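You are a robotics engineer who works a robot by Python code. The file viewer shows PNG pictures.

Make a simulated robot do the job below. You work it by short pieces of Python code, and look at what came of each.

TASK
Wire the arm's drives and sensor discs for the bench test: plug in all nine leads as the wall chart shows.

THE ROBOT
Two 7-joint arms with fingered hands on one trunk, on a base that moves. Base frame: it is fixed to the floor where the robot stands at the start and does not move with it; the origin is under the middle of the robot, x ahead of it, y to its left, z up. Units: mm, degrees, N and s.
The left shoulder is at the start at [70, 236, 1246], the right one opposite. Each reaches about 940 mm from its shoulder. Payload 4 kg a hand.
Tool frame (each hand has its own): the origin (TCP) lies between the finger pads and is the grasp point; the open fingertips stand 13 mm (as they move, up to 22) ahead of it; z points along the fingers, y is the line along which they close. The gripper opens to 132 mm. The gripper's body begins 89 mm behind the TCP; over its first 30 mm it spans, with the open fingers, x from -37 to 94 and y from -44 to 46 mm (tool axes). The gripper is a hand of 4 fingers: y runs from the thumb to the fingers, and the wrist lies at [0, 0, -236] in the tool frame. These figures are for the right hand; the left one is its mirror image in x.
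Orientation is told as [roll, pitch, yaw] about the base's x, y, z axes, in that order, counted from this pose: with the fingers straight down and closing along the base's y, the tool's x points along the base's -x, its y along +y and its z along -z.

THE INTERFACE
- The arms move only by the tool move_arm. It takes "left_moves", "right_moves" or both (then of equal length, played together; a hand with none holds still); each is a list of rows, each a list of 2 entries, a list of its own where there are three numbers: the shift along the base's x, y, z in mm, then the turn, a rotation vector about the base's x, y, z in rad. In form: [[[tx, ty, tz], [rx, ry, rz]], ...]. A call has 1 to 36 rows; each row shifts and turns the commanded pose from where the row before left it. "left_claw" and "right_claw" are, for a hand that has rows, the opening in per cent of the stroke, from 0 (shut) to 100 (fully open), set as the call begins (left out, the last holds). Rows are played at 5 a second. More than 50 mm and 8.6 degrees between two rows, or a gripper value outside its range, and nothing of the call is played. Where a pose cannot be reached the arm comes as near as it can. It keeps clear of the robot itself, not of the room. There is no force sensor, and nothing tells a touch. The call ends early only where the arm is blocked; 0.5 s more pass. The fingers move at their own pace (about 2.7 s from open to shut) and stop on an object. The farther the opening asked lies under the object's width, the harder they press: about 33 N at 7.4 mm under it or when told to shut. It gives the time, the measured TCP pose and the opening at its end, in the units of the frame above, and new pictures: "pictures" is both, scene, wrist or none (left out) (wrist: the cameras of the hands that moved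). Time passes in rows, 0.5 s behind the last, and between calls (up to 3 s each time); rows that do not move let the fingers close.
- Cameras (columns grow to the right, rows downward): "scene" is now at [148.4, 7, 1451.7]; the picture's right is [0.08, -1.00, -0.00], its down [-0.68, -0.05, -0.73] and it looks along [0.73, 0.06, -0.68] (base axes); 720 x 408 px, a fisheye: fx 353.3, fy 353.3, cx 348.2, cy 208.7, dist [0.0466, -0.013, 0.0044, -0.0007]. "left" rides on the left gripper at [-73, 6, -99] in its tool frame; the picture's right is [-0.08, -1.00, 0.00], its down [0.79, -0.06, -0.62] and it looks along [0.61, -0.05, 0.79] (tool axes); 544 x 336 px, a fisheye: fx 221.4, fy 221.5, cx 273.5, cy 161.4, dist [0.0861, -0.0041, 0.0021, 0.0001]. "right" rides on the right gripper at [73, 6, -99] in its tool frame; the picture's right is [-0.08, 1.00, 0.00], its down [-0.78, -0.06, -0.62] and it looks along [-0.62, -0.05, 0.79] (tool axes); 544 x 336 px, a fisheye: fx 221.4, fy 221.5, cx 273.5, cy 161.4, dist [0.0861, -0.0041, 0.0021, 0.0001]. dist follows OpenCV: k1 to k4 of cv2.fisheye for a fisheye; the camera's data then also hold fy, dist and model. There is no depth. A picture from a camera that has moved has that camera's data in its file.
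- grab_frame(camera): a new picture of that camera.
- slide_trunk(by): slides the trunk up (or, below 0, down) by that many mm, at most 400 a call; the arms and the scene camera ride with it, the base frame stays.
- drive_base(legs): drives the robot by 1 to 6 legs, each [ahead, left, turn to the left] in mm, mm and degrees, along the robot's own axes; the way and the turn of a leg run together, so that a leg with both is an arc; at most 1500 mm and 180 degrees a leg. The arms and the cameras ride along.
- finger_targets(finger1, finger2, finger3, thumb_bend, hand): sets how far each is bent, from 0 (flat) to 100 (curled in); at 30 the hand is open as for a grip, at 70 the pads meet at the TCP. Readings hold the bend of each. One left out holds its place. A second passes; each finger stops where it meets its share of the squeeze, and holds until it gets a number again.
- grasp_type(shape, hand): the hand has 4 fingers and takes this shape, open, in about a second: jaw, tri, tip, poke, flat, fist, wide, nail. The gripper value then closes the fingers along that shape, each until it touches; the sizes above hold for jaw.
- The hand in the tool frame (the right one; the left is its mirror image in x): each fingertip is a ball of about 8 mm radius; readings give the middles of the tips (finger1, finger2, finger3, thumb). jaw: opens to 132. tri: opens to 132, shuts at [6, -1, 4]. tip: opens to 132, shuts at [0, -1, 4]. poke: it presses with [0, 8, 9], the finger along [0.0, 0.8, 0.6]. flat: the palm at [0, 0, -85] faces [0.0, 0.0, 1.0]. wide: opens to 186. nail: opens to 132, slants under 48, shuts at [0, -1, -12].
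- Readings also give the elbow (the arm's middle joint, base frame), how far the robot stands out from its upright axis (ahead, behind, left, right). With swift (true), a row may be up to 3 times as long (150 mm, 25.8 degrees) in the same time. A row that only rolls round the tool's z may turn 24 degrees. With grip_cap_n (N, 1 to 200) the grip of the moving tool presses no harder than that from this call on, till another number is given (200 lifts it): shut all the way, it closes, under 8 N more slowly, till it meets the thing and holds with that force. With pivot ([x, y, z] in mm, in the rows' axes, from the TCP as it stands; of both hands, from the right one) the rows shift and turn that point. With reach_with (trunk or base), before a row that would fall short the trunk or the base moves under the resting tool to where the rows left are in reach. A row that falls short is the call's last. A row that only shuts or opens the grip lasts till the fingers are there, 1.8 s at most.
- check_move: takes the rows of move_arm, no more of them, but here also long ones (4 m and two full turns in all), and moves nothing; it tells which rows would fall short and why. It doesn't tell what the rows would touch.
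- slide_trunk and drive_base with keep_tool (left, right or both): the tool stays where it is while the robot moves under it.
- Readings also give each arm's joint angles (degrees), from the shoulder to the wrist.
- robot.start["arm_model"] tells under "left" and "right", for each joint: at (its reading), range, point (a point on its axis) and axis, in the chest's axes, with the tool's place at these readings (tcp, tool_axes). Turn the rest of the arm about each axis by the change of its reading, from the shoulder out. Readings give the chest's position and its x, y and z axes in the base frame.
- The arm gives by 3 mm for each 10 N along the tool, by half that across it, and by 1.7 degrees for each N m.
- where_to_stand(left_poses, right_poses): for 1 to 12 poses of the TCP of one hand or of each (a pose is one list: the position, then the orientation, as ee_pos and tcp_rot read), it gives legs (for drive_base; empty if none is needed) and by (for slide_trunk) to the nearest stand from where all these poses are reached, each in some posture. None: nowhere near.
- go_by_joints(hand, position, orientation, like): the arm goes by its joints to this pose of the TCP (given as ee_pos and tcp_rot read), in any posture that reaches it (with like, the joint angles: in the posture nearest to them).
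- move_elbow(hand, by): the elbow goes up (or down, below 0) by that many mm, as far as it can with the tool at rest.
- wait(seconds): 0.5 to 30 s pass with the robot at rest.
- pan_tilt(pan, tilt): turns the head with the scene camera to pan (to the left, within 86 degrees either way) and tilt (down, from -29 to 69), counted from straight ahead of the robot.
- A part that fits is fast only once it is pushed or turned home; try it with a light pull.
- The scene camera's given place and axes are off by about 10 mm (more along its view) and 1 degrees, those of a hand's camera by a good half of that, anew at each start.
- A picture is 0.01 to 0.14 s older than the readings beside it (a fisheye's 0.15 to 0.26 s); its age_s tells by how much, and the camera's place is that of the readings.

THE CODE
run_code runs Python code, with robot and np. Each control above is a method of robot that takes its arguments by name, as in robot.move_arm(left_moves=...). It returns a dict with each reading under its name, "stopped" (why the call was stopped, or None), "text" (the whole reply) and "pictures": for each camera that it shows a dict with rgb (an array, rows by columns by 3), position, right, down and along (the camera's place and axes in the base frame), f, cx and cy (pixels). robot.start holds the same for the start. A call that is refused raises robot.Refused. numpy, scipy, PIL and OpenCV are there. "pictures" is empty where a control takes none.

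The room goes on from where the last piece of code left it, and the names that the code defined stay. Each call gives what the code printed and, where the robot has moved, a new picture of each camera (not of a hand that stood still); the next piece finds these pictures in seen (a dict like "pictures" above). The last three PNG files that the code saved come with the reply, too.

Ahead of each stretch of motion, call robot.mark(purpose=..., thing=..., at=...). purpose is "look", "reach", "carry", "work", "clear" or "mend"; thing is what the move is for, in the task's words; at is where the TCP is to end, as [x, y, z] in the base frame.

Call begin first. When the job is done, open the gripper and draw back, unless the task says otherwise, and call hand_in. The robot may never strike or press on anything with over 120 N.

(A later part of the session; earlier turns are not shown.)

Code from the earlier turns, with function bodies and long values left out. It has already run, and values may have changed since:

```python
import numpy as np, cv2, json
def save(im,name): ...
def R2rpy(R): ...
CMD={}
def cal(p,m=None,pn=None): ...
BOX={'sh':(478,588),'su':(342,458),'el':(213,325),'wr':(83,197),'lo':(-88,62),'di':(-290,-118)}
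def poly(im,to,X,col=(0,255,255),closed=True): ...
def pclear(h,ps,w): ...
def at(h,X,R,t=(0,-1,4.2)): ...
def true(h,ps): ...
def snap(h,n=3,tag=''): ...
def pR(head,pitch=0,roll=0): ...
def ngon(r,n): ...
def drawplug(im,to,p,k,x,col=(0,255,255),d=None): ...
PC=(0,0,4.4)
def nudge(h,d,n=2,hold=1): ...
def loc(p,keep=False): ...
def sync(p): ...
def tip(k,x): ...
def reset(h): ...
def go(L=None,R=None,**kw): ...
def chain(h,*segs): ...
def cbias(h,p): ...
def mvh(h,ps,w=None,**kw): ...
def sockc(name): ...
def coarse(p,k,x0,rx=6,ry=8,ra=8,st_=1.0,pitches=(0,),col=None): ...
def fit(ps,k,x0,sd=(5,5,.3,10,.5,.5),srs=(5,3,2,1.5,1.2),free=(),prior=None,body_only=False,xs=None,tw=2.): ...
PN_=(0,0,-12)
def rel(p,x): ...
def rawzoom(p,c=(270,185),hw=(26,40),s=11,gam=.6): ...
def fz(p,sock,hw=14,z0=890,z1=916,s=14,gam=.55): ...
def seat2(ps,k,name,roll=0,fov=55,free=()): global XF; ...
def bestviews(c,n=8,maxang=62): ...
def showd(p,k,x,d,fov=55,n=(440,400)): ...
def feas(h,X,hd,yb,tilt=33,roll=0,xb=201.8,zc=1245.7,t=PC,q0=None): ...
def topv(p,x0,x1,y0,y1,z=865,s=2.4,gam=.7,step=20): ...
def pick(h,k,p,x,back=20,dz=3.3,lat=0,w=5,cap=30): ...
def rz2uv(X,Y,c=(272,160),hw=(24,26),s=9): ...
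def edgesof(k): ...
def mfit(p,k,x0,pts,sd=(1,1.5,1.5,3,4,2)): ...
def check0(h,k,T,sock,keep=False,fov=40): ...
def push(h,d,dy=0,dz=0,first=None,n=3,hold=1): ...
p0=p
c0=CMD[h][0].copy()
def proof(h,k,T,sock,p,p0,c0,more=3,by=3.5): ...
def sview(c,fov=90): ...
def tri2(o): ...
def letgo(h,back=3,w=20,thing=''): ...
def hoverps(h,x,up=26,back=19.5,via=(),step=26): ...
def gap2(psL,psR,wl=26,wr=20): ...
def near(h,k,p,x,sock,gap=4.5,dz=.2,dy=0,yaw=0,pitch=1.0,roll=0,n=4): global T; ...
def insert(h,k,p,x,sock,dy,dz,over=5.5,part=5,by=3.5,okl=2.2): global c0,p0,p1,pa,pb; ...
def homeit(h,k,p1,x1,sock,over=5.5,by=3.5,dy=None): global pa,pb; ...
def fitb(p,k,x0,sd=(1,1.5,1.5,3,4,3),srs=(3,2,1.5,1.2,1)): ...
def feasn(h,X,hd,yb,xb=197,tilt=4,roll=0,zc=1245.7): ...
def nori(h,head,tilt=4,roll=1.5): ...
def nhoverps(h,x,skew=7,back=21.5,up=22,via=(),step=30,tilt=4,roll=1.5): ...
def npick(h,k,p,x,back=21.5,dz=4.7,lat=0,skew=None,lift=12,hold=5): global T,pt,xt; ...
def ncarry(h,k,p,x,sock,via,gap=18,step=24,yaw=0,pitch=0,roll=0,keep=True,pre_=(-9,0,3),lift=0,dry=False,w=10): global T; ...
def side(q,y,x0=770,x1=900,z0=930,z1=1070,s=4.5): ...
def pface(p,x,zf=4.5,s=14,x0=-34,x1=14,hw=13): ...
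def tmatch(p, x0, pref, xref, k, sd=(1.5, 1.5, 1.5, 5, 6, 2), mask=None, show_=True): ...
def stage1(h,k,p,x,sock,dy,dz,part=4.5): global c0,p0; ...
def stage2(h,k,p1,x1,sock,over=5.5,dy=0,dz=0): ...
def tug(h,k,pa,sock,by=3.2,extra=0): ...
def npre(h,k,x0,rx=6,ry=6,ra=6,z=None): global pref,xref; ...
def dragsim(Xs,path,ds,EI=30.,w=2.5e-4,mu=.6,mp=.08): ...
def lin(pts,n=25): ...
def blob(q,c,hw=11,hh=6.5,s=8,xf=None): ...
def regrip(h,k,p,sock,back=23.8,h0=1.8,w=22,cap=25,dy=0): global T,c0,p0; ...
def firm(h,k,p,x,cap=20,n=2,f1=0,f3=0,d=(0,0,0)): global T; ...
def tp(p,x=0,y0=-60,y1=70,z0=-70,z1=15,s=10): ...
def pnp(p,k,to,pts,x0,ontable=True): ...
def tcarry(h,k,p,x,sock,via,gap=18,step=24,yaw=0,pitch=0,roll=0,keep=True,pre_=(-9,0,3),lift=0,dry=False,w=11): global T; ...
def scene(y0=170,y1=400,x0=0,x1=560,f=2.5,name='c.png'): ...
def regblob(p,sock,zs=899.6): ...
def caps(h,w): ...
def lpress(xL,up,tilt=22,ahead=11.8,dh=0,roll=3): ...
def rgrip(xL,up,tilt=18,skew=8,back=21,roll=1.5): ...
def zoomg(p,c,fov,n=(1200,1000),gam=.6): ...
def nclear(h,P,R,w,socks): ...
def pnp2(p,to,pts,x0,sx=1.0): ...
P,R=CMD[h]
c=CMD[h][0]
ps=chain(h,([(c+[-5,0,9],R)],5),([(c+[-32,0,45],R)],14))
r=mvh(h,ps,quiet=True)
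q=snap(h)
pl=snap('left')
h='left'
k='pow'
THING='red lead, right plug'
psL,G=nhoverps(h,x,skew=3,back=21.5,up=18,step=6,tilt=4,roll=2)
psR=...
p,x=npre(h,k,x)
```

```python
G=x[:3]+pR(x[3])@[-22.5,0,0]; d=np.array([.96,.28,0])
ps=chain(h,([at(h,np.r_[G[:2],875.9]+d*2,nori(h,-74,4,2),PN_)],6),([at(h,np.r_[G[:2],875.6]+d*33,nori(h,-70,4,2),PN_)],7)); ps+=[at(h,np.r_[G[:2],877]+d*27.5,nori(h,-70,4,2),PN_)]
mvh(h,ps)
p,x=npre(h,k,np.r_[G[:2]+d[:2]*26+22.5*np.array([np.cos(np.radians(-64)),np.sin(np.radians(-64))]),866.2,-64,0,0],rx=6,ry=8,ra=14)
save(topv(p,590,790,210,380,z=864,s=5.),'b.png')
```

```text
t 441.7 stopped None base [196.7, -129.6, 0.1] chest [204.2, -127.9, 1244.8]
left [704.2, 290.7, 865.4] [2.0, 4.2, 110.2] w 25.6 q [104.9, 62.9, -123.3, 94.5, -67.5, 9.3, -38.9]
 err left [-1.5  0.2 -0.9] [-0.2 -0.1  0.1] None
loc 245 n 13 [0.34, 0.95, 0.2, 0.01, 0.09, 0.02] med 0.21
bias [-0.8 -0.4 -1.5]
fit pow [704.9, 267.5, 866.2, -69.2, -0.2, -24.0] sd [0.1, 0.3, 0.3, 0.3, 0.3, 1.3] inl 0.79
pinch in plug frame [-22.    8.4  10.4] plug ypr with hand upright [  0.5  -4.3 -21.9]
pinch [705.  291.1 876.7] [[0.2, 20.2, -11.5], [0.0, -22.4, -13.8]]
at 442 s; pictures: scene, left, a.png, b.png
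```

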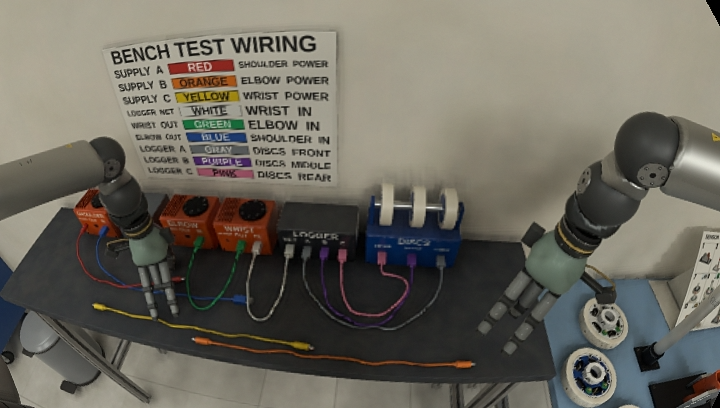

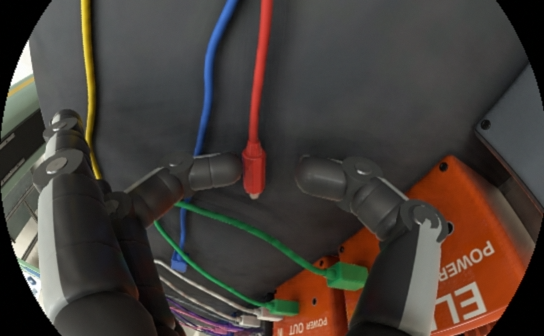

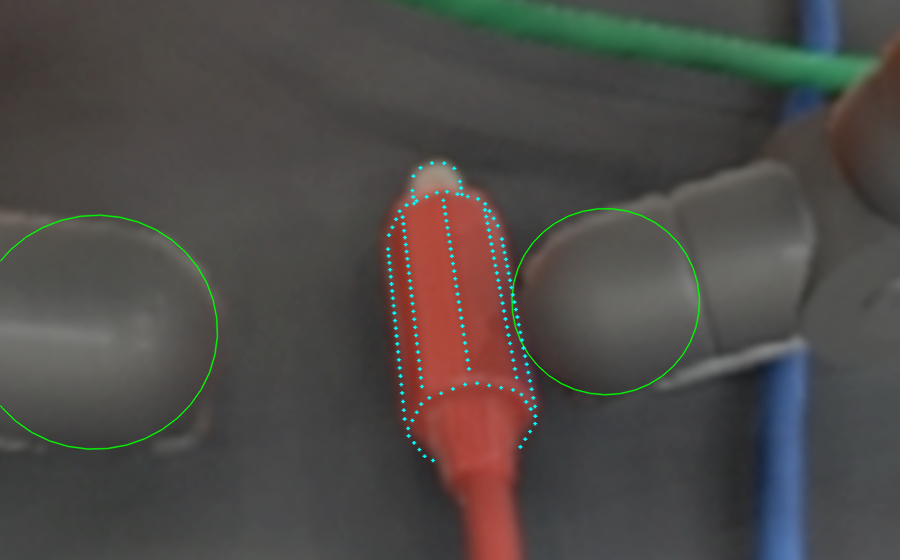

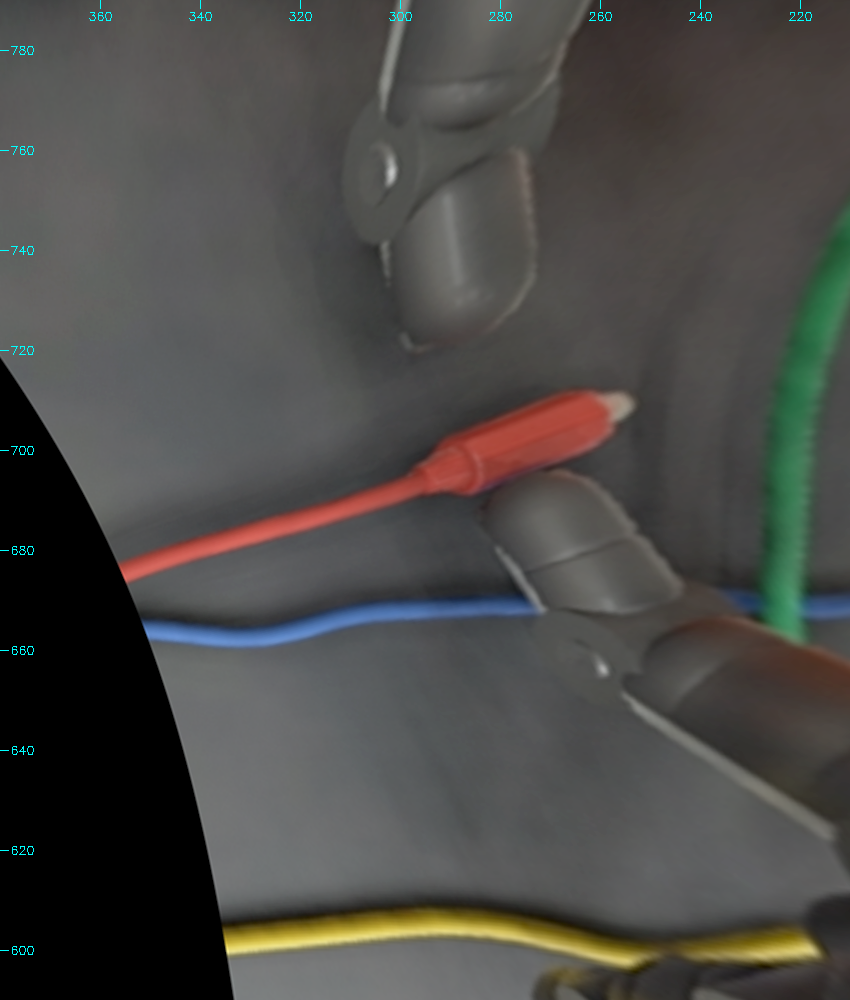

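```python
p,x=npick(h,k,p,x,back=21.3,dz=3.3,lat=6,skew=4,lift=12,hold=5)
```

```text
down by [-2.  -1.5 -7.2] turn -3.6187464967935057
7.0 [7.0, 74.0, 17.0, 89.0]
loc 246 n 15 [-0.08, 0.08, 0.22, 0.05, 0.12, -0.04] med 0.25
fit pow [710.5, 269.0, 866.6, -68.8, -1.6, -6.1] sd [0.3, 0.9, 0.7, 0.4, 0.6, 2.3] inl 0.59
pinch in plug frame [-21.8  -0.4   3.6] plug ypr with hand upright [ 4.8 -5.3 -3. ]
6.8 [17.0, 74.0, 22.0, 89.0]
loc 247 n 18 [-0.32, 0.04, -0.15, 0.11, 0.05, 0.02] med 0.17
fit pow [710.4, 269.6, 877.8, -70.5, -2.9, 0.8] sd [0.2, 0.5, 0.4, 0.4, 0.5, 2.1] inl 0.78
pinch in plug frame [-21.9  -1.2   2.5] plug ypr with hand upright [ 3.2 -6.9  3.2]
at 446 s; pictures: scene, left, a.png
```

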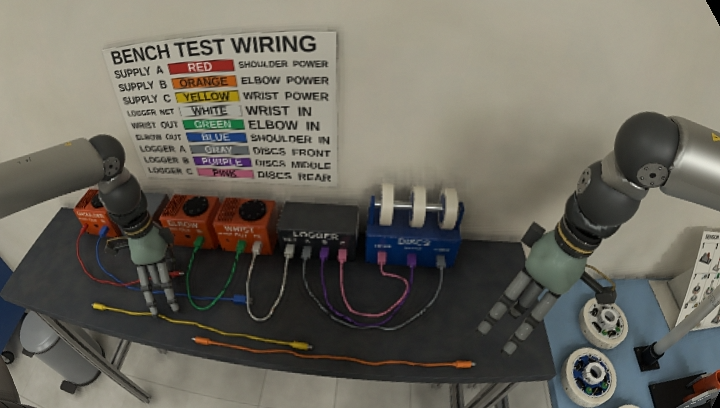

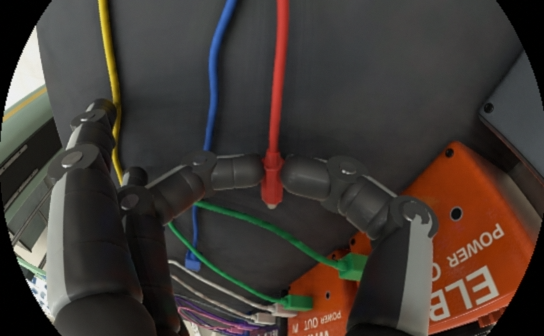

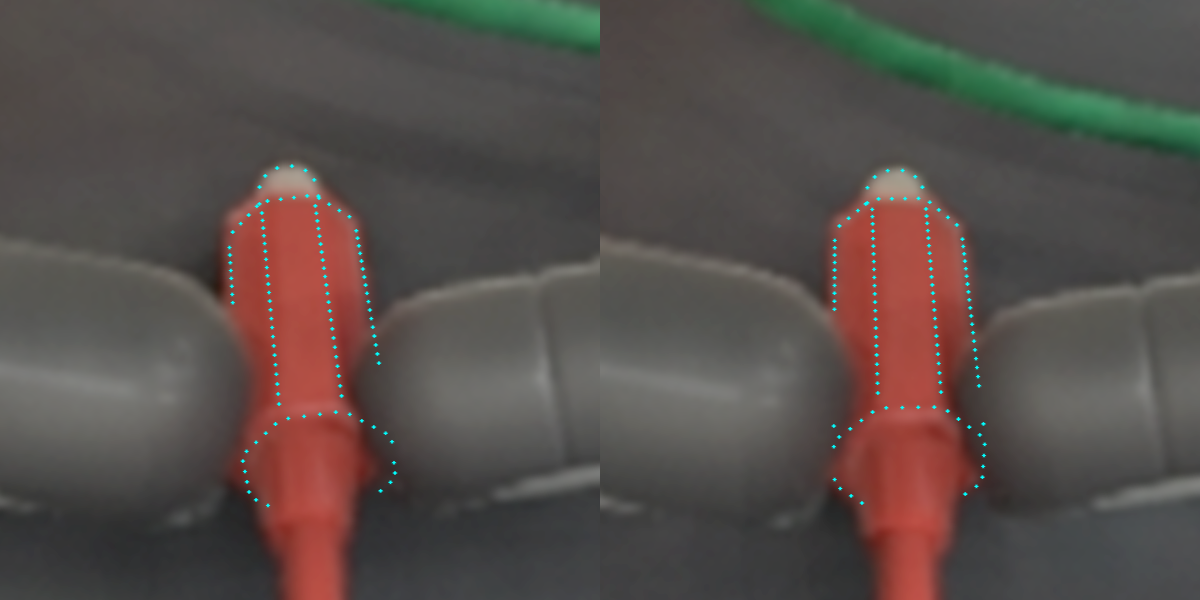

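```python
p,x=firm(h,k,p,x,d=(-3,4,8))
via=[((672,340,925),-58,6,2),((655,415,948),-30,6,2),((700,452,935),-8,6,2)]
if ncarry(h,k,p,x,'SU_A',via=via,gap=15,yaw=-2,pitch=0,roll=x[5],dry=True,w=7,pre_=(-10,0,6)):
    p,x=ncarry(h,k,p,x,'SU_A',via=via,gap=15,yaw=-2,pitch=0,roll=x[5],w=7,pre_=(-10,0,6))
```

```text
3.7 [22.0, 74.0, 25.0, 90.0]
[[-22.1, 96.3, -6.0], [0.3, 9.5, -10.1], [22.7, 102.4, -12.1], [0.2, -12.9, -13.5]] [7.0, 74.0, 0.0, 90.0]
loc 248 n 18 [-0.0, 0.57, 0.34, 0.11, 0.13, -0.04] med 0.13
fit pow [708.4, 273.7, 886.2, -71.4, -2.1, 3.0] sd [0.2, 0.6, 0.5, 0.5, 0.6, 2.5] inl 0.76
pinch in plug frame [-21.2  -1.3   2.3] plug ypr with hand upright [ 2.2 -6.1  5.3]
bias [-0.4 -0.6 -1.8]
clear (box,table) {'thumb': (33.3, 31.8), 'finger': (38.2, 32.5), 'rear': (67.8, 34.7), 'front': (22.2, 38.5), 'cam': (115.9, 108.2), 'palm': (32.3, 113.3)}
18 rows; end [  2.1   6.2 176.1]
clear (box,table) {'thumb': (9.6, 32.3), 'finger': (14.5, 33.1), 'rear': (44.1, 34.9), 'front': (-1.5, 39.9), 'cam': (97.9, 108.2), 'palm': (19.3, 113.9)}
clear (box,table) {'thumb': (33.3, 31.8), 'finger': (38.2, 32.5), 'rear': (67.8, 34.7), 'front': (22.2, 38.5), 'cam': (115.9, 108.2), 'palm': (32.3, 113.3)}
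18 rows; end [  2.1   6.2 176.1]
clear (box,table) {'thumb': (9.6, 32.3), 'finger': (14.5, 33.1), 'rear': (44.1, 34.9), 'front': (-1.5, 39.9), 'cam': (97.9, 108.2), 'palm': (19.3, 113.9)}
t 451.8 stopped None base [196.7, -129.6, 0.1] chest [205.1, -128.3, 1244.9]
left [752.1, 455.2, 891.4] [2.3, 6.6, 176.3] w 96.2 q [102.9, 65.2, -120.2, 66.7, -68.1, 14.5, -0.6]
 err left [-2.2  0.8 -0.7] [-0.2 -0.4  0.2] None
loc 249 n 25 [0.75, 0.59, 2.26, 0.01, -0.11, 0.07] med 0.16
fit pow [772.4, 456.1, 900.2, -1.6, 0.1, 3.7] sd [0.5, 0.1, 0.4, 0.4, 0.5, 1.9] inl 0.83
pinch in plug frame [-21.   -1.3   2.1] plug ypr with hand upright [ 2.5 -6.4  6.2]
hand [752.7 454.8 890.3] tip off socket [-16.5   1.3   0.3] ypr [-1.6  0.1  3.7]  | unrefitted [-16.3   1.1   0.2]
at 452 s; pictures: scene, left, a.png
```

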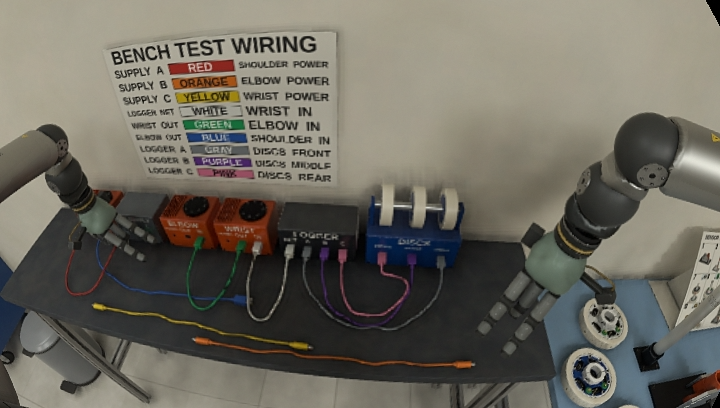

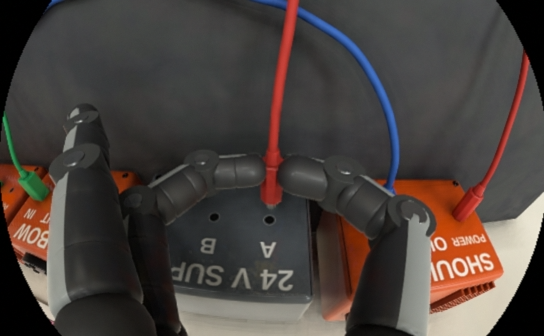

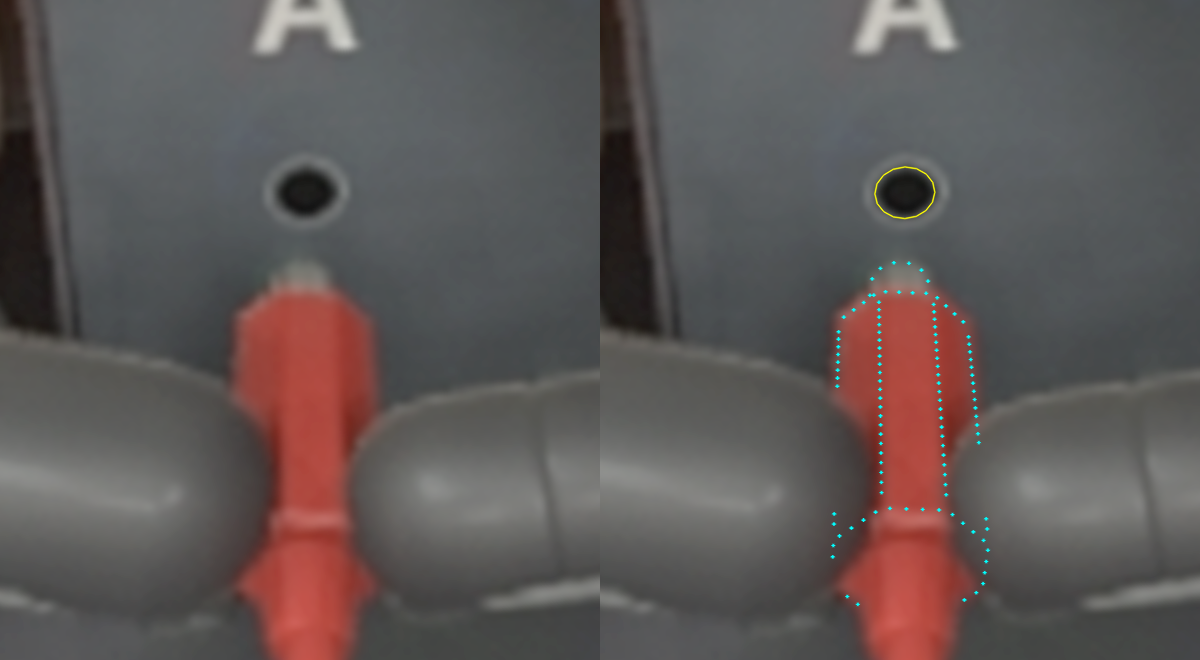

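```python
cbias(h,p)
p,x=near(h,k,p,x,'SU_A',gap=3,dz=0,dy=.2,yaw=-4,pitch=0,roll=x[5])
save(fz(p,'SU_A',hw=12,z0=888,z1=910,s=24),'b.png'); print(cal(p)['position'])
x1=fit([p],k,x,sd=(.6,1,1,2,2,3),srs=(1.5,1.2,1)); print(tip(k,x1)-sockc('SU_A'))
```

```text
bias [-1.6  0.4 -1.9]
loc 250 n 38 [0.28, 1.02, -0.09, -0.07, -0.09, 0.04] med 0.12
hand [767.  454.9 890.3] tip off socket [-2.2  0.3  0.1] ypr [-3.9 -0.2  3.8] tips [[0.3, 9.5, -10.1], [0.2, -12.9, -13.5]]
[690.4 463.8 974.4]
fit pow [786.6, 455.3, 900.3, -4.0, -0.4, 4.1] sd [0.5, 0.1, 0.4, 0.5, 0.5, 1.7] inl 0.75
[-2.4  0.2  0.4]
at 453 s; pictures: scene, left, a.png, b.png
```

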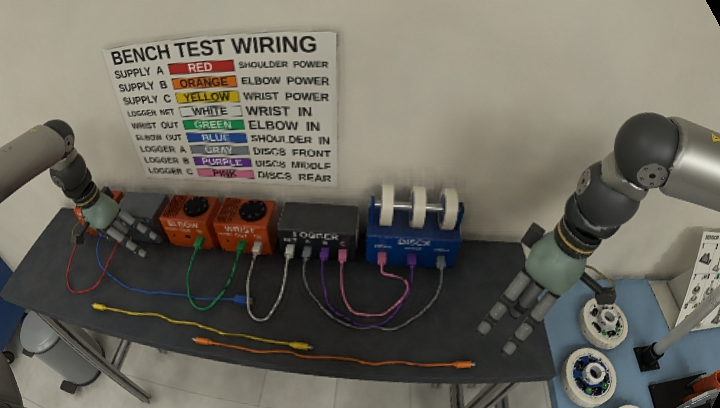

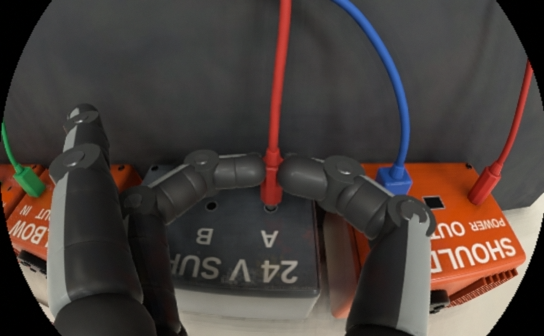

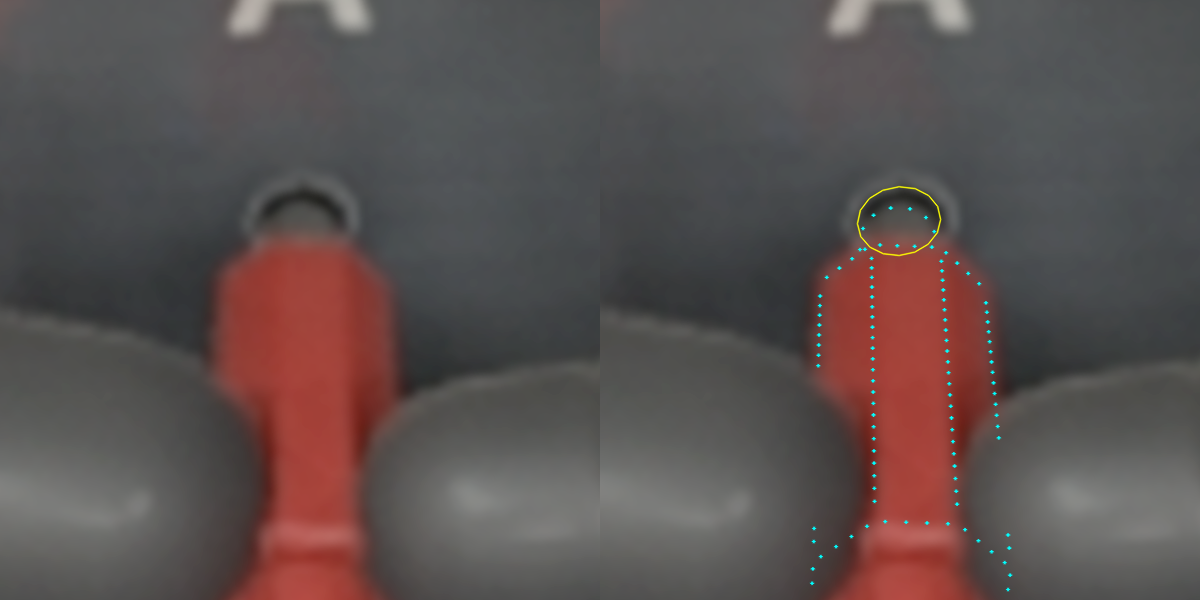

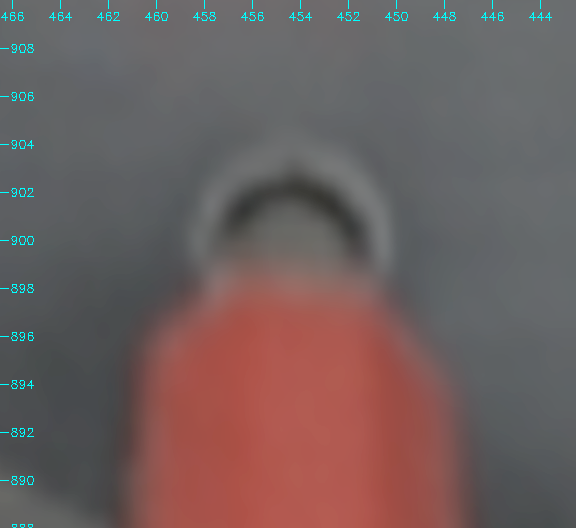

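```python
p1,x1=stage1(h,k,p,x,'SU_A',-.3,-.4,part=4.5); print(R2rpy(p1['R']),R2rpy(p0['R']))
save(fz(p1,'SU_A',hw=12,z0=888,z1=910,s=24),'b.png')
```

```text
loc 251 n 40 [-0.13, 0.32, 0.25, -0.04, -0.07, 0.15] med 0.15
hand [770.1 454.8 890.1] tip off socket [ 1.   0.2 -0. ] ypr [-3.8 -0.2  3.8] tips [[0.3, 9.5, -10.1], [0.2, -12.9, -13.5]]
entered: advanced 3.2 of 6.7 [203.9, -127.7, 1245.7]
[  2.1   6.3 174. ] [  2.1   6.3 173.9]
at 454 s; pictures: scene, left, a.png, b.png
```

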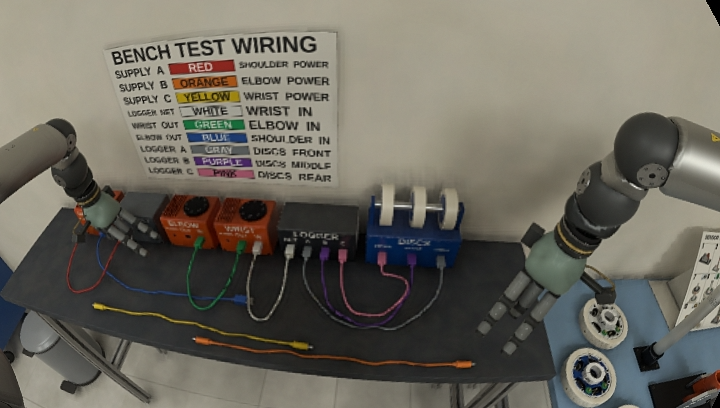

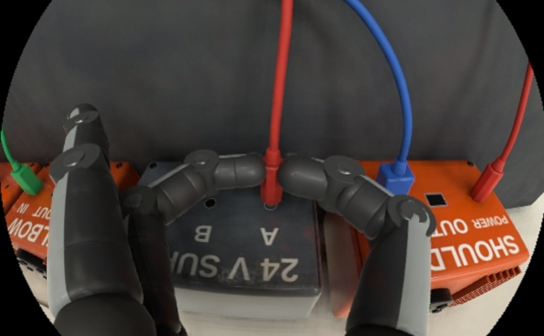

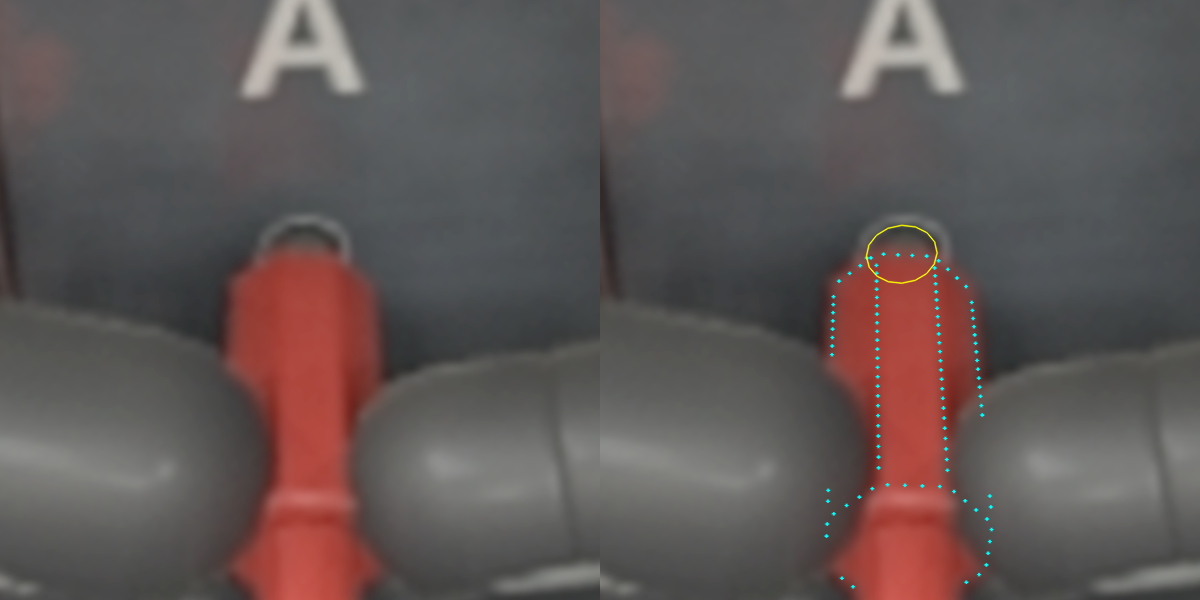

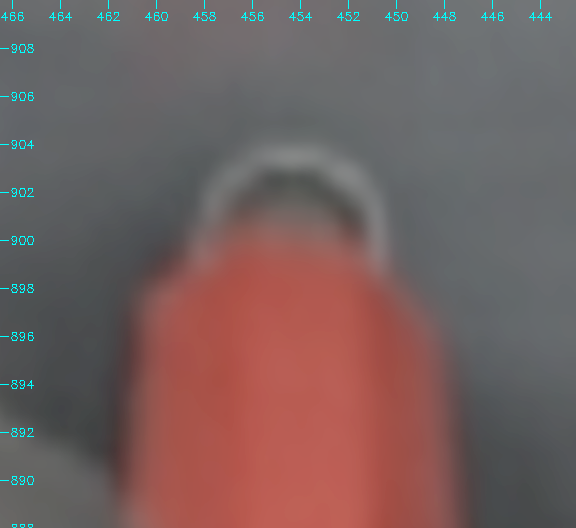

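```python
pa,xa=stage2(h,k,p1,x1,'SU_A',over=6)
```

```text
loc 252 n 31 [-1.18, 1.51, 0.6, -0.03, -0.13, -0.07] med 0.13
hand [775.2 456.1 888.8] tip off socket [ 6.1  1.6 -1.5] ypr [-3.6 -0.5  3.8] tips [[0.3, 9.5, -10.1], [0.2, -12.9, -13.5]]
pressed: depth 6.1 lag 9.2 [  2.1   6.  174.2] [  2.1   6.3 173.9]
at 456 s; pictures: scene, left, a.png, b.png
```

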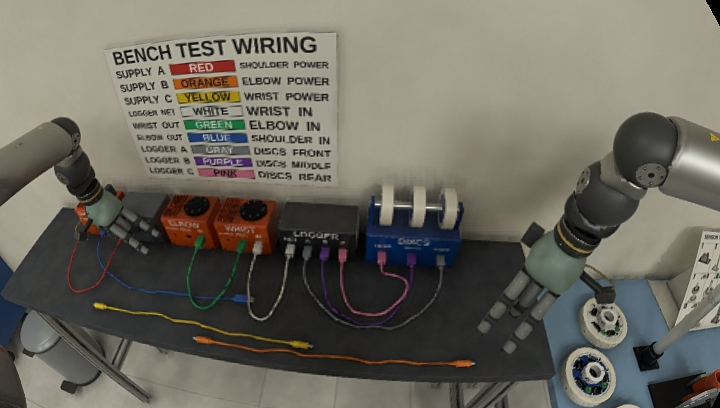

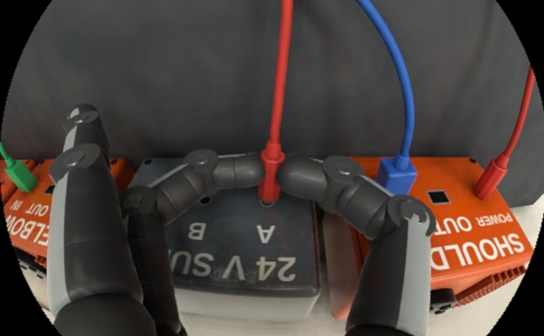

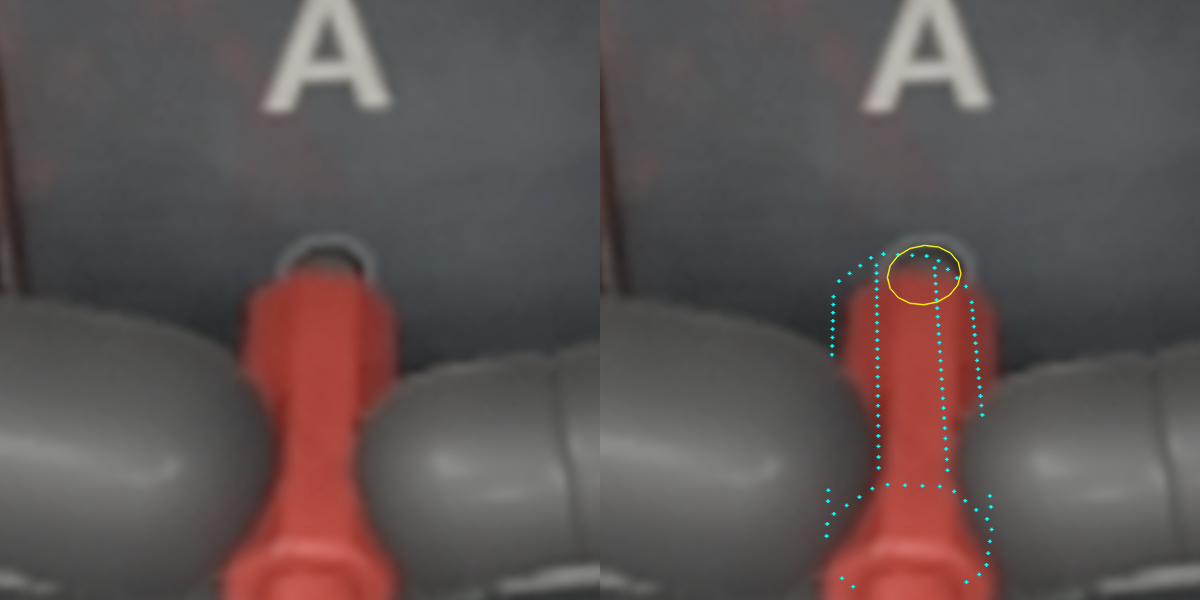

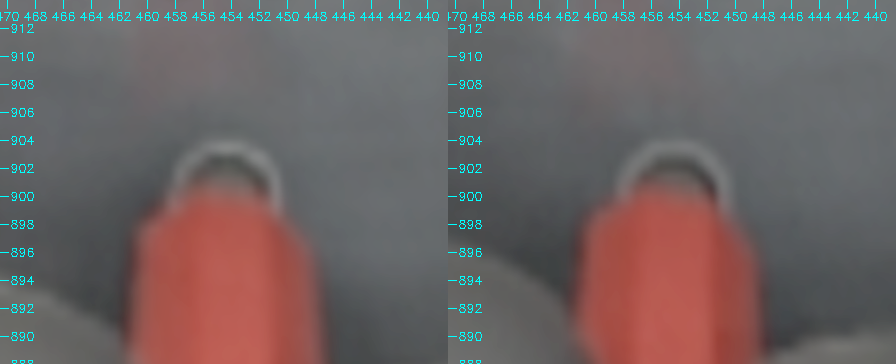

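```python
robot.mark(purpose='mend',thing=THING,at=list(CMD[h][0]+[-8,0,0]))
mvh(h,nudge(h,(-8.5,0,0),2,1),quiet=True)
p2=snap(h); loc(p2); sync(p2); print(p2['P'],pa['P'],CMD[h][0])
Sc=sockc('SU_A')
for q in (p1,pa,p2):
    x_=fit([q],k,np.r_[Sc+[-7,0,0],-4,0,4],sd=(2,1,1,4,6,15),srs=(2.5,2,1.5,1.2,1),body_only=True); print(tip(k,x_)-Sc); rel(q,x_)
im,to,bk=zoomg(p2,Sc+[-16,0,0],36,(1000,1100),gam=.7); b_=im.copy(); drawplug(b_,to,p2,k,x_); save(np.hstack([im,b_]),'a.png')
```

```text
loc 253 n 29 [0.06, 0.73, 0.44, -0.05, 0.09, -0.15] med 0.13
[775.1 455.5 889.1] [775.2 456.1 888.8] [776.7 454.2 891.5]
fit pow [790.1, 455.2, 900.3, -4.2, 1.7, 4.6] sd [0.7, 0.1, 0.5, 0.5, 0.7, 1.7] inl 0.90
[1.1 0.1 0.7]
pinch in plug frame [-21.1  -1.4   2.3] plug ypr with hand upright [ 2.  -4.5  6.9]
fit pow [790.7, 455.7, 899.7, 1.2, -3.9, 1.9] sd [0.9, 0.1, 0.7, 0.5, 1.2, 2.5] inl 0.68
[ 1.7  1.4 -0.8]
pinch in plug frame [-16.7   1.3  -0.1] plug ypr with hand upright [ 7.5 -9.5  4.8]
fit pow [791.0, 455.4, 900.1, -5.8, 4.0, 5.7] sd [0.6, 0.1, 0.4, 0.3, 0.7, 1.2] inl 0.88
[2.  0.  0.8]
pinch in plug frame [-17.1  -1.1   2.2] plug ypr with hand upright [ 0.4 -2.3  7.8]
at 456 s; pictures: scene, a.png
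```

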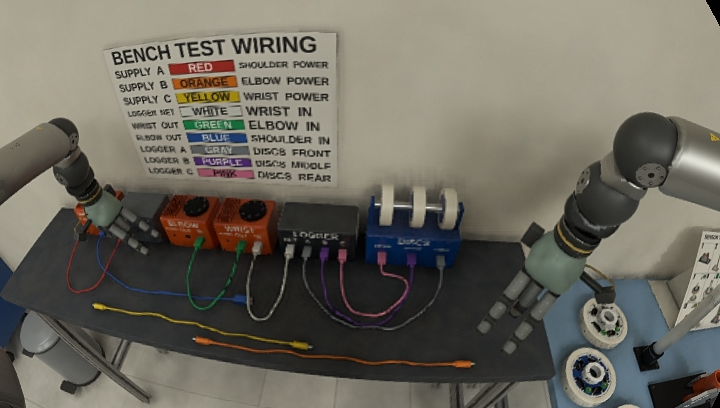

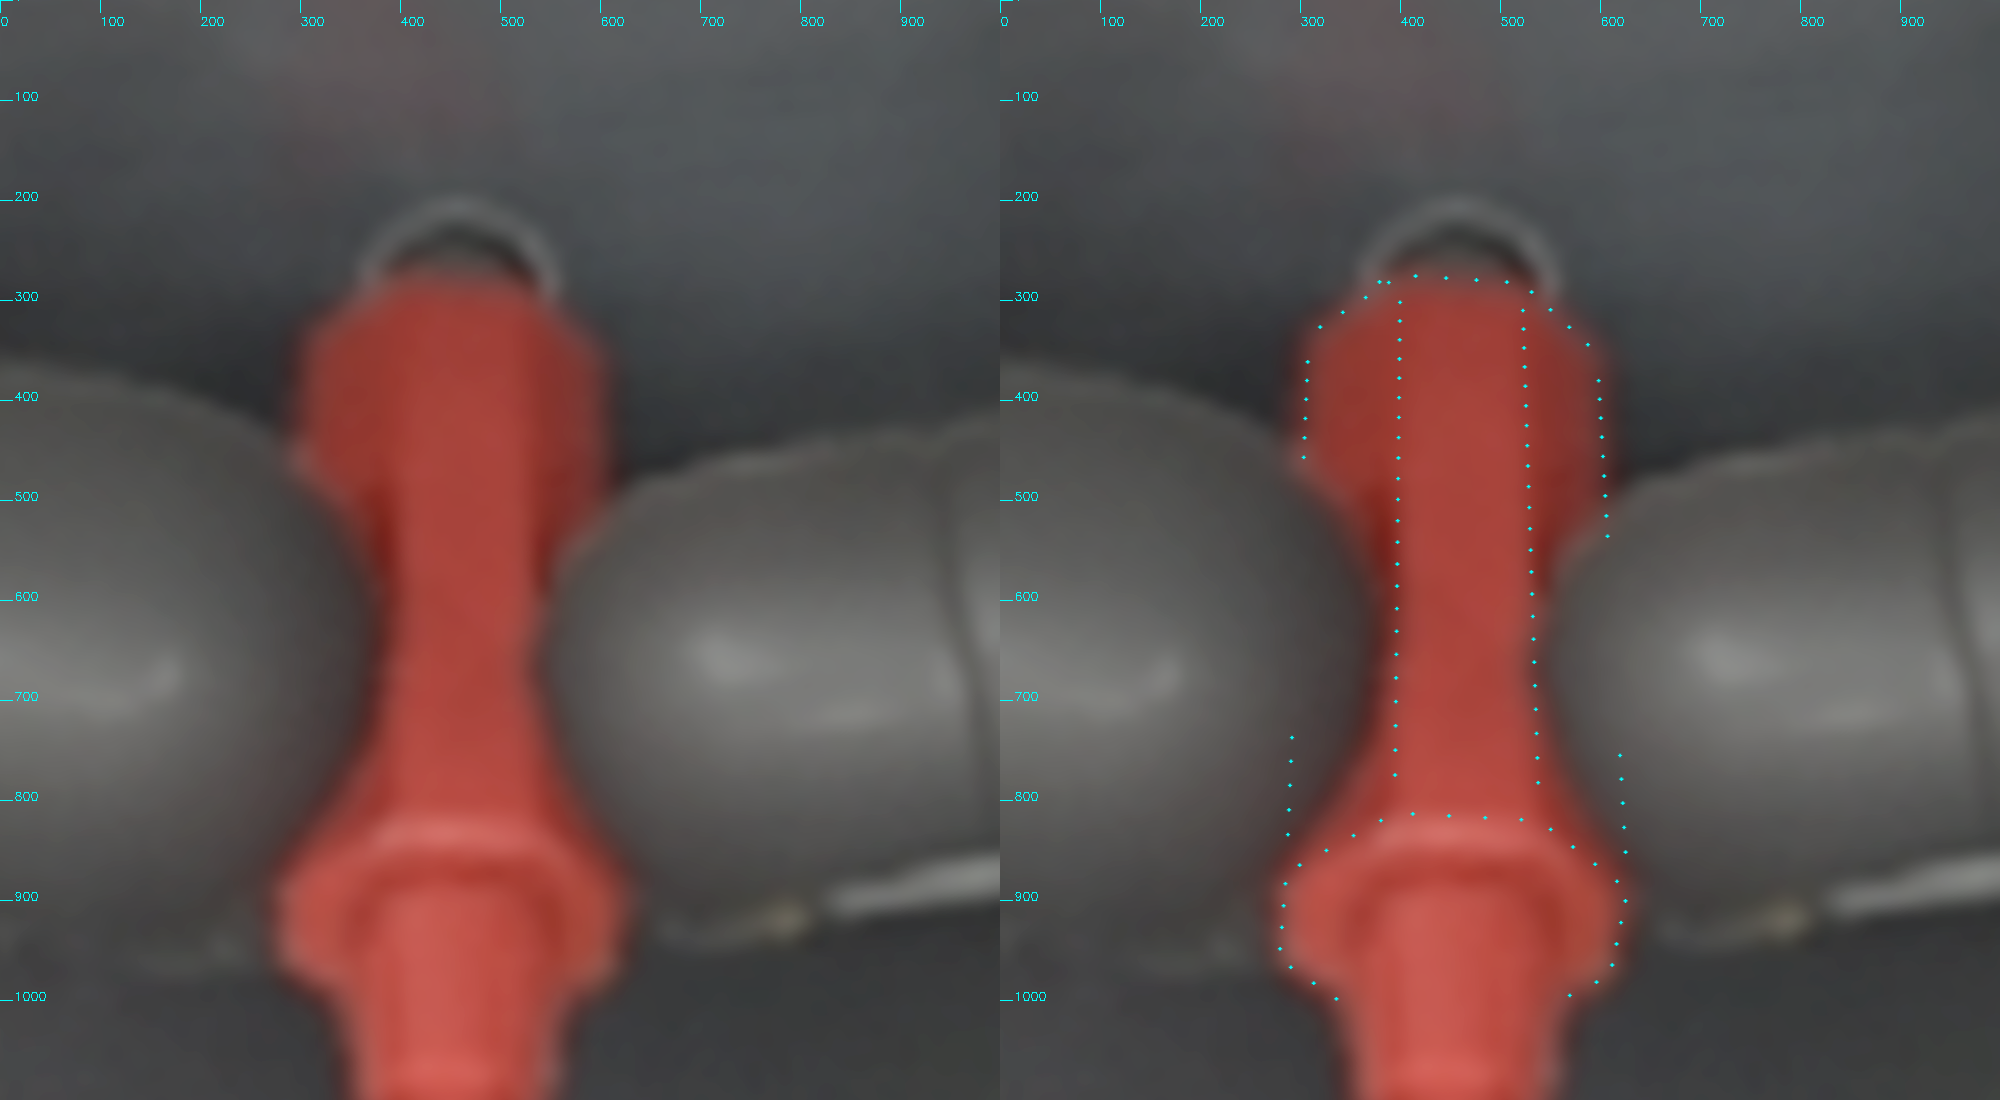

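```python
off=p0['P']-c0; print(off,BOX['su'],BOX['el']); P,R=CMD[h]
tgt=np.array([P[0],452.9-off[1]-.2,890.7-off[2]+.2]); print(tgt-P)
mvh(h,[(tgt+[-.5,0,0],R),(tgt+[-.5,0,0],R)],quiet=True)
p3=snap(h); loc(p3); sync(p3); print(p3['P'],R2rpy(p3['R']))
x3=fit([p3],k,np.r_[Sc+[-6.7,0,0],-1,1,5],sd=(1.5,.6,.6,4,5,15),srs=(2.5,2,1.5,1.2,1),body_only=True); print(tip(k,x3)-Sc); rel(p3,x3)
im,to,bk=zoomg(p3,Sc+[-16,0,0],36,(700,770),gam=.7); b_=im.copy(); drawplug(b_,to,p3,k,x3); save(np.hstack([im,b_]),'a.png')
```

```text
[-0.9  0.4 -1.6] (358, 478) (221, 336)
[ 0.  -1.9  1. ]
loc 254 n 17 [-0.94, 0.99, 2.67, -0.05, -0.01, 0.04] med 0.21
[774.5 454.7 889.8] [  2.    6.2 173.8]
fit pow [791.1, 455.1, 900.1, -4.8, 3.3, 4.9] sd [0.5, 0.1, 0.4, 0.3, 0.6, 1.1] inl 0.94
[ 2.1 -0.1  0.7]
pinch in plug frame [-17.6  -1.3   2.6] plug ypr with hand upright [ 1.6 -2.9  7.1]
at 457 s; pictures: scene, a.png
```

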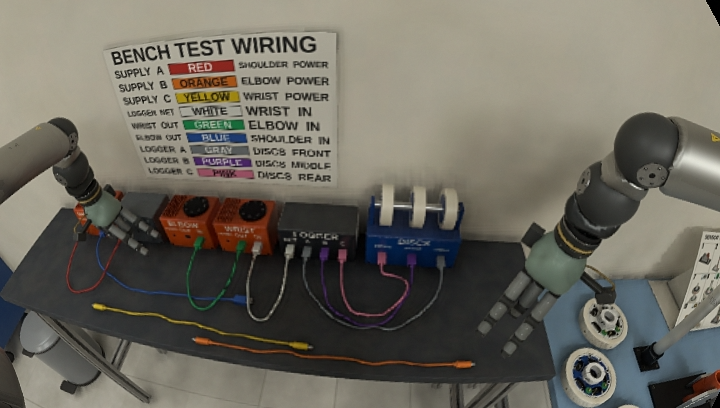

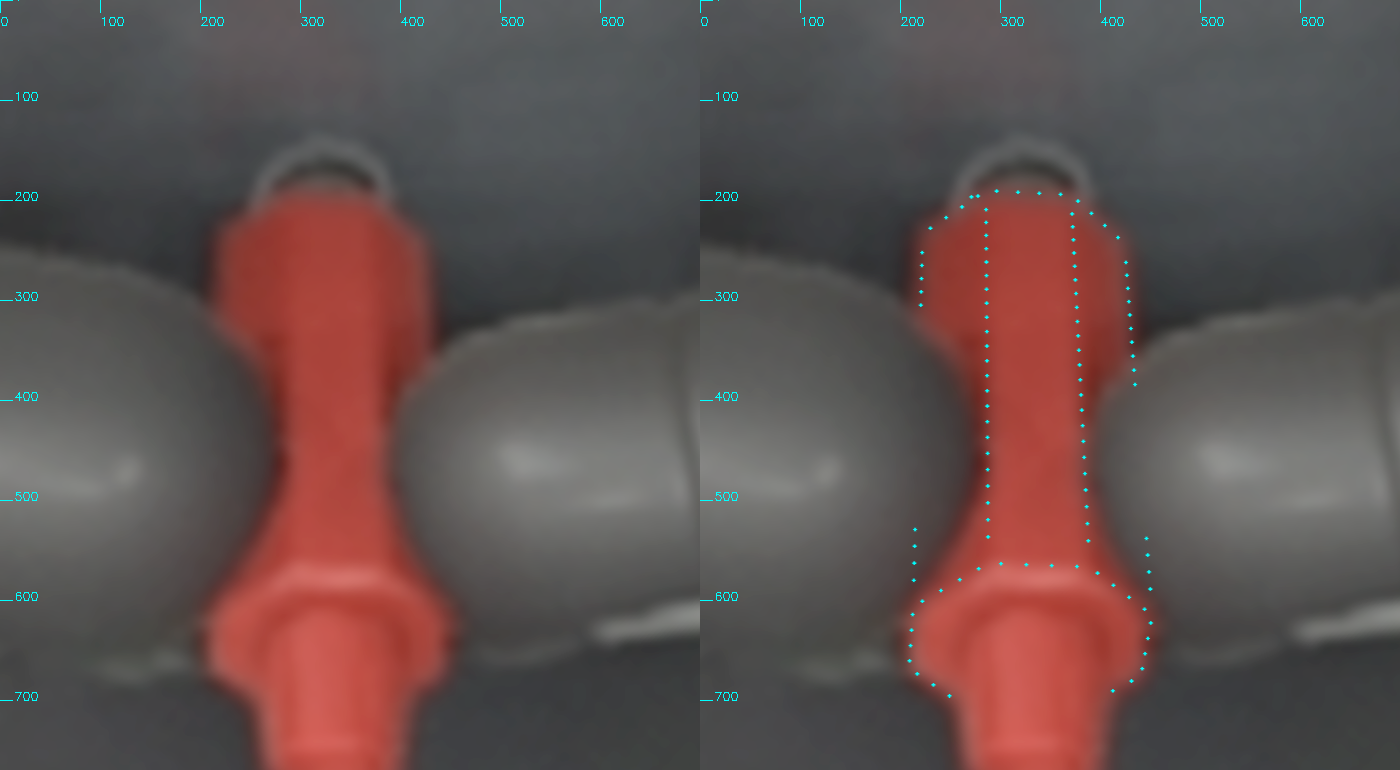

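```python
im1=seat2([p1,p3],'pow','SH_P',fov=50); save(im1,'a.png'); seat2([pa],'net','SH_I')
im,to,bk=zoomg(p3,sockc('SH_P')+[-8,0,0],40,(1000,900),gam=.7); poly(im,to,[sockc('SH_P')+(0,i,j) for i,j in ngon(4.2,16)],(255,255,0)); save(im,'b.png')
```

```text
fit pow [797.0, 594.3, 900.0, 2.7, 1.5, -6.2] sd [0.3, 0.2, 0.2, 0.7, 0.5, 0.8] inl 0.96
SH_P front of body off socket [-0.6 -0.1  0.1]
fit net [796.3, 522.3, 899.6, 4.1, -1.1, -1.3] sd [0.3, 0.2, 0.2, 0.7, 0.8, 0.9] inl 0.91
SH_I front of body off socket [-1.  -0.3 -0.3]
at 457 s; pictures: a.png, b.png
```

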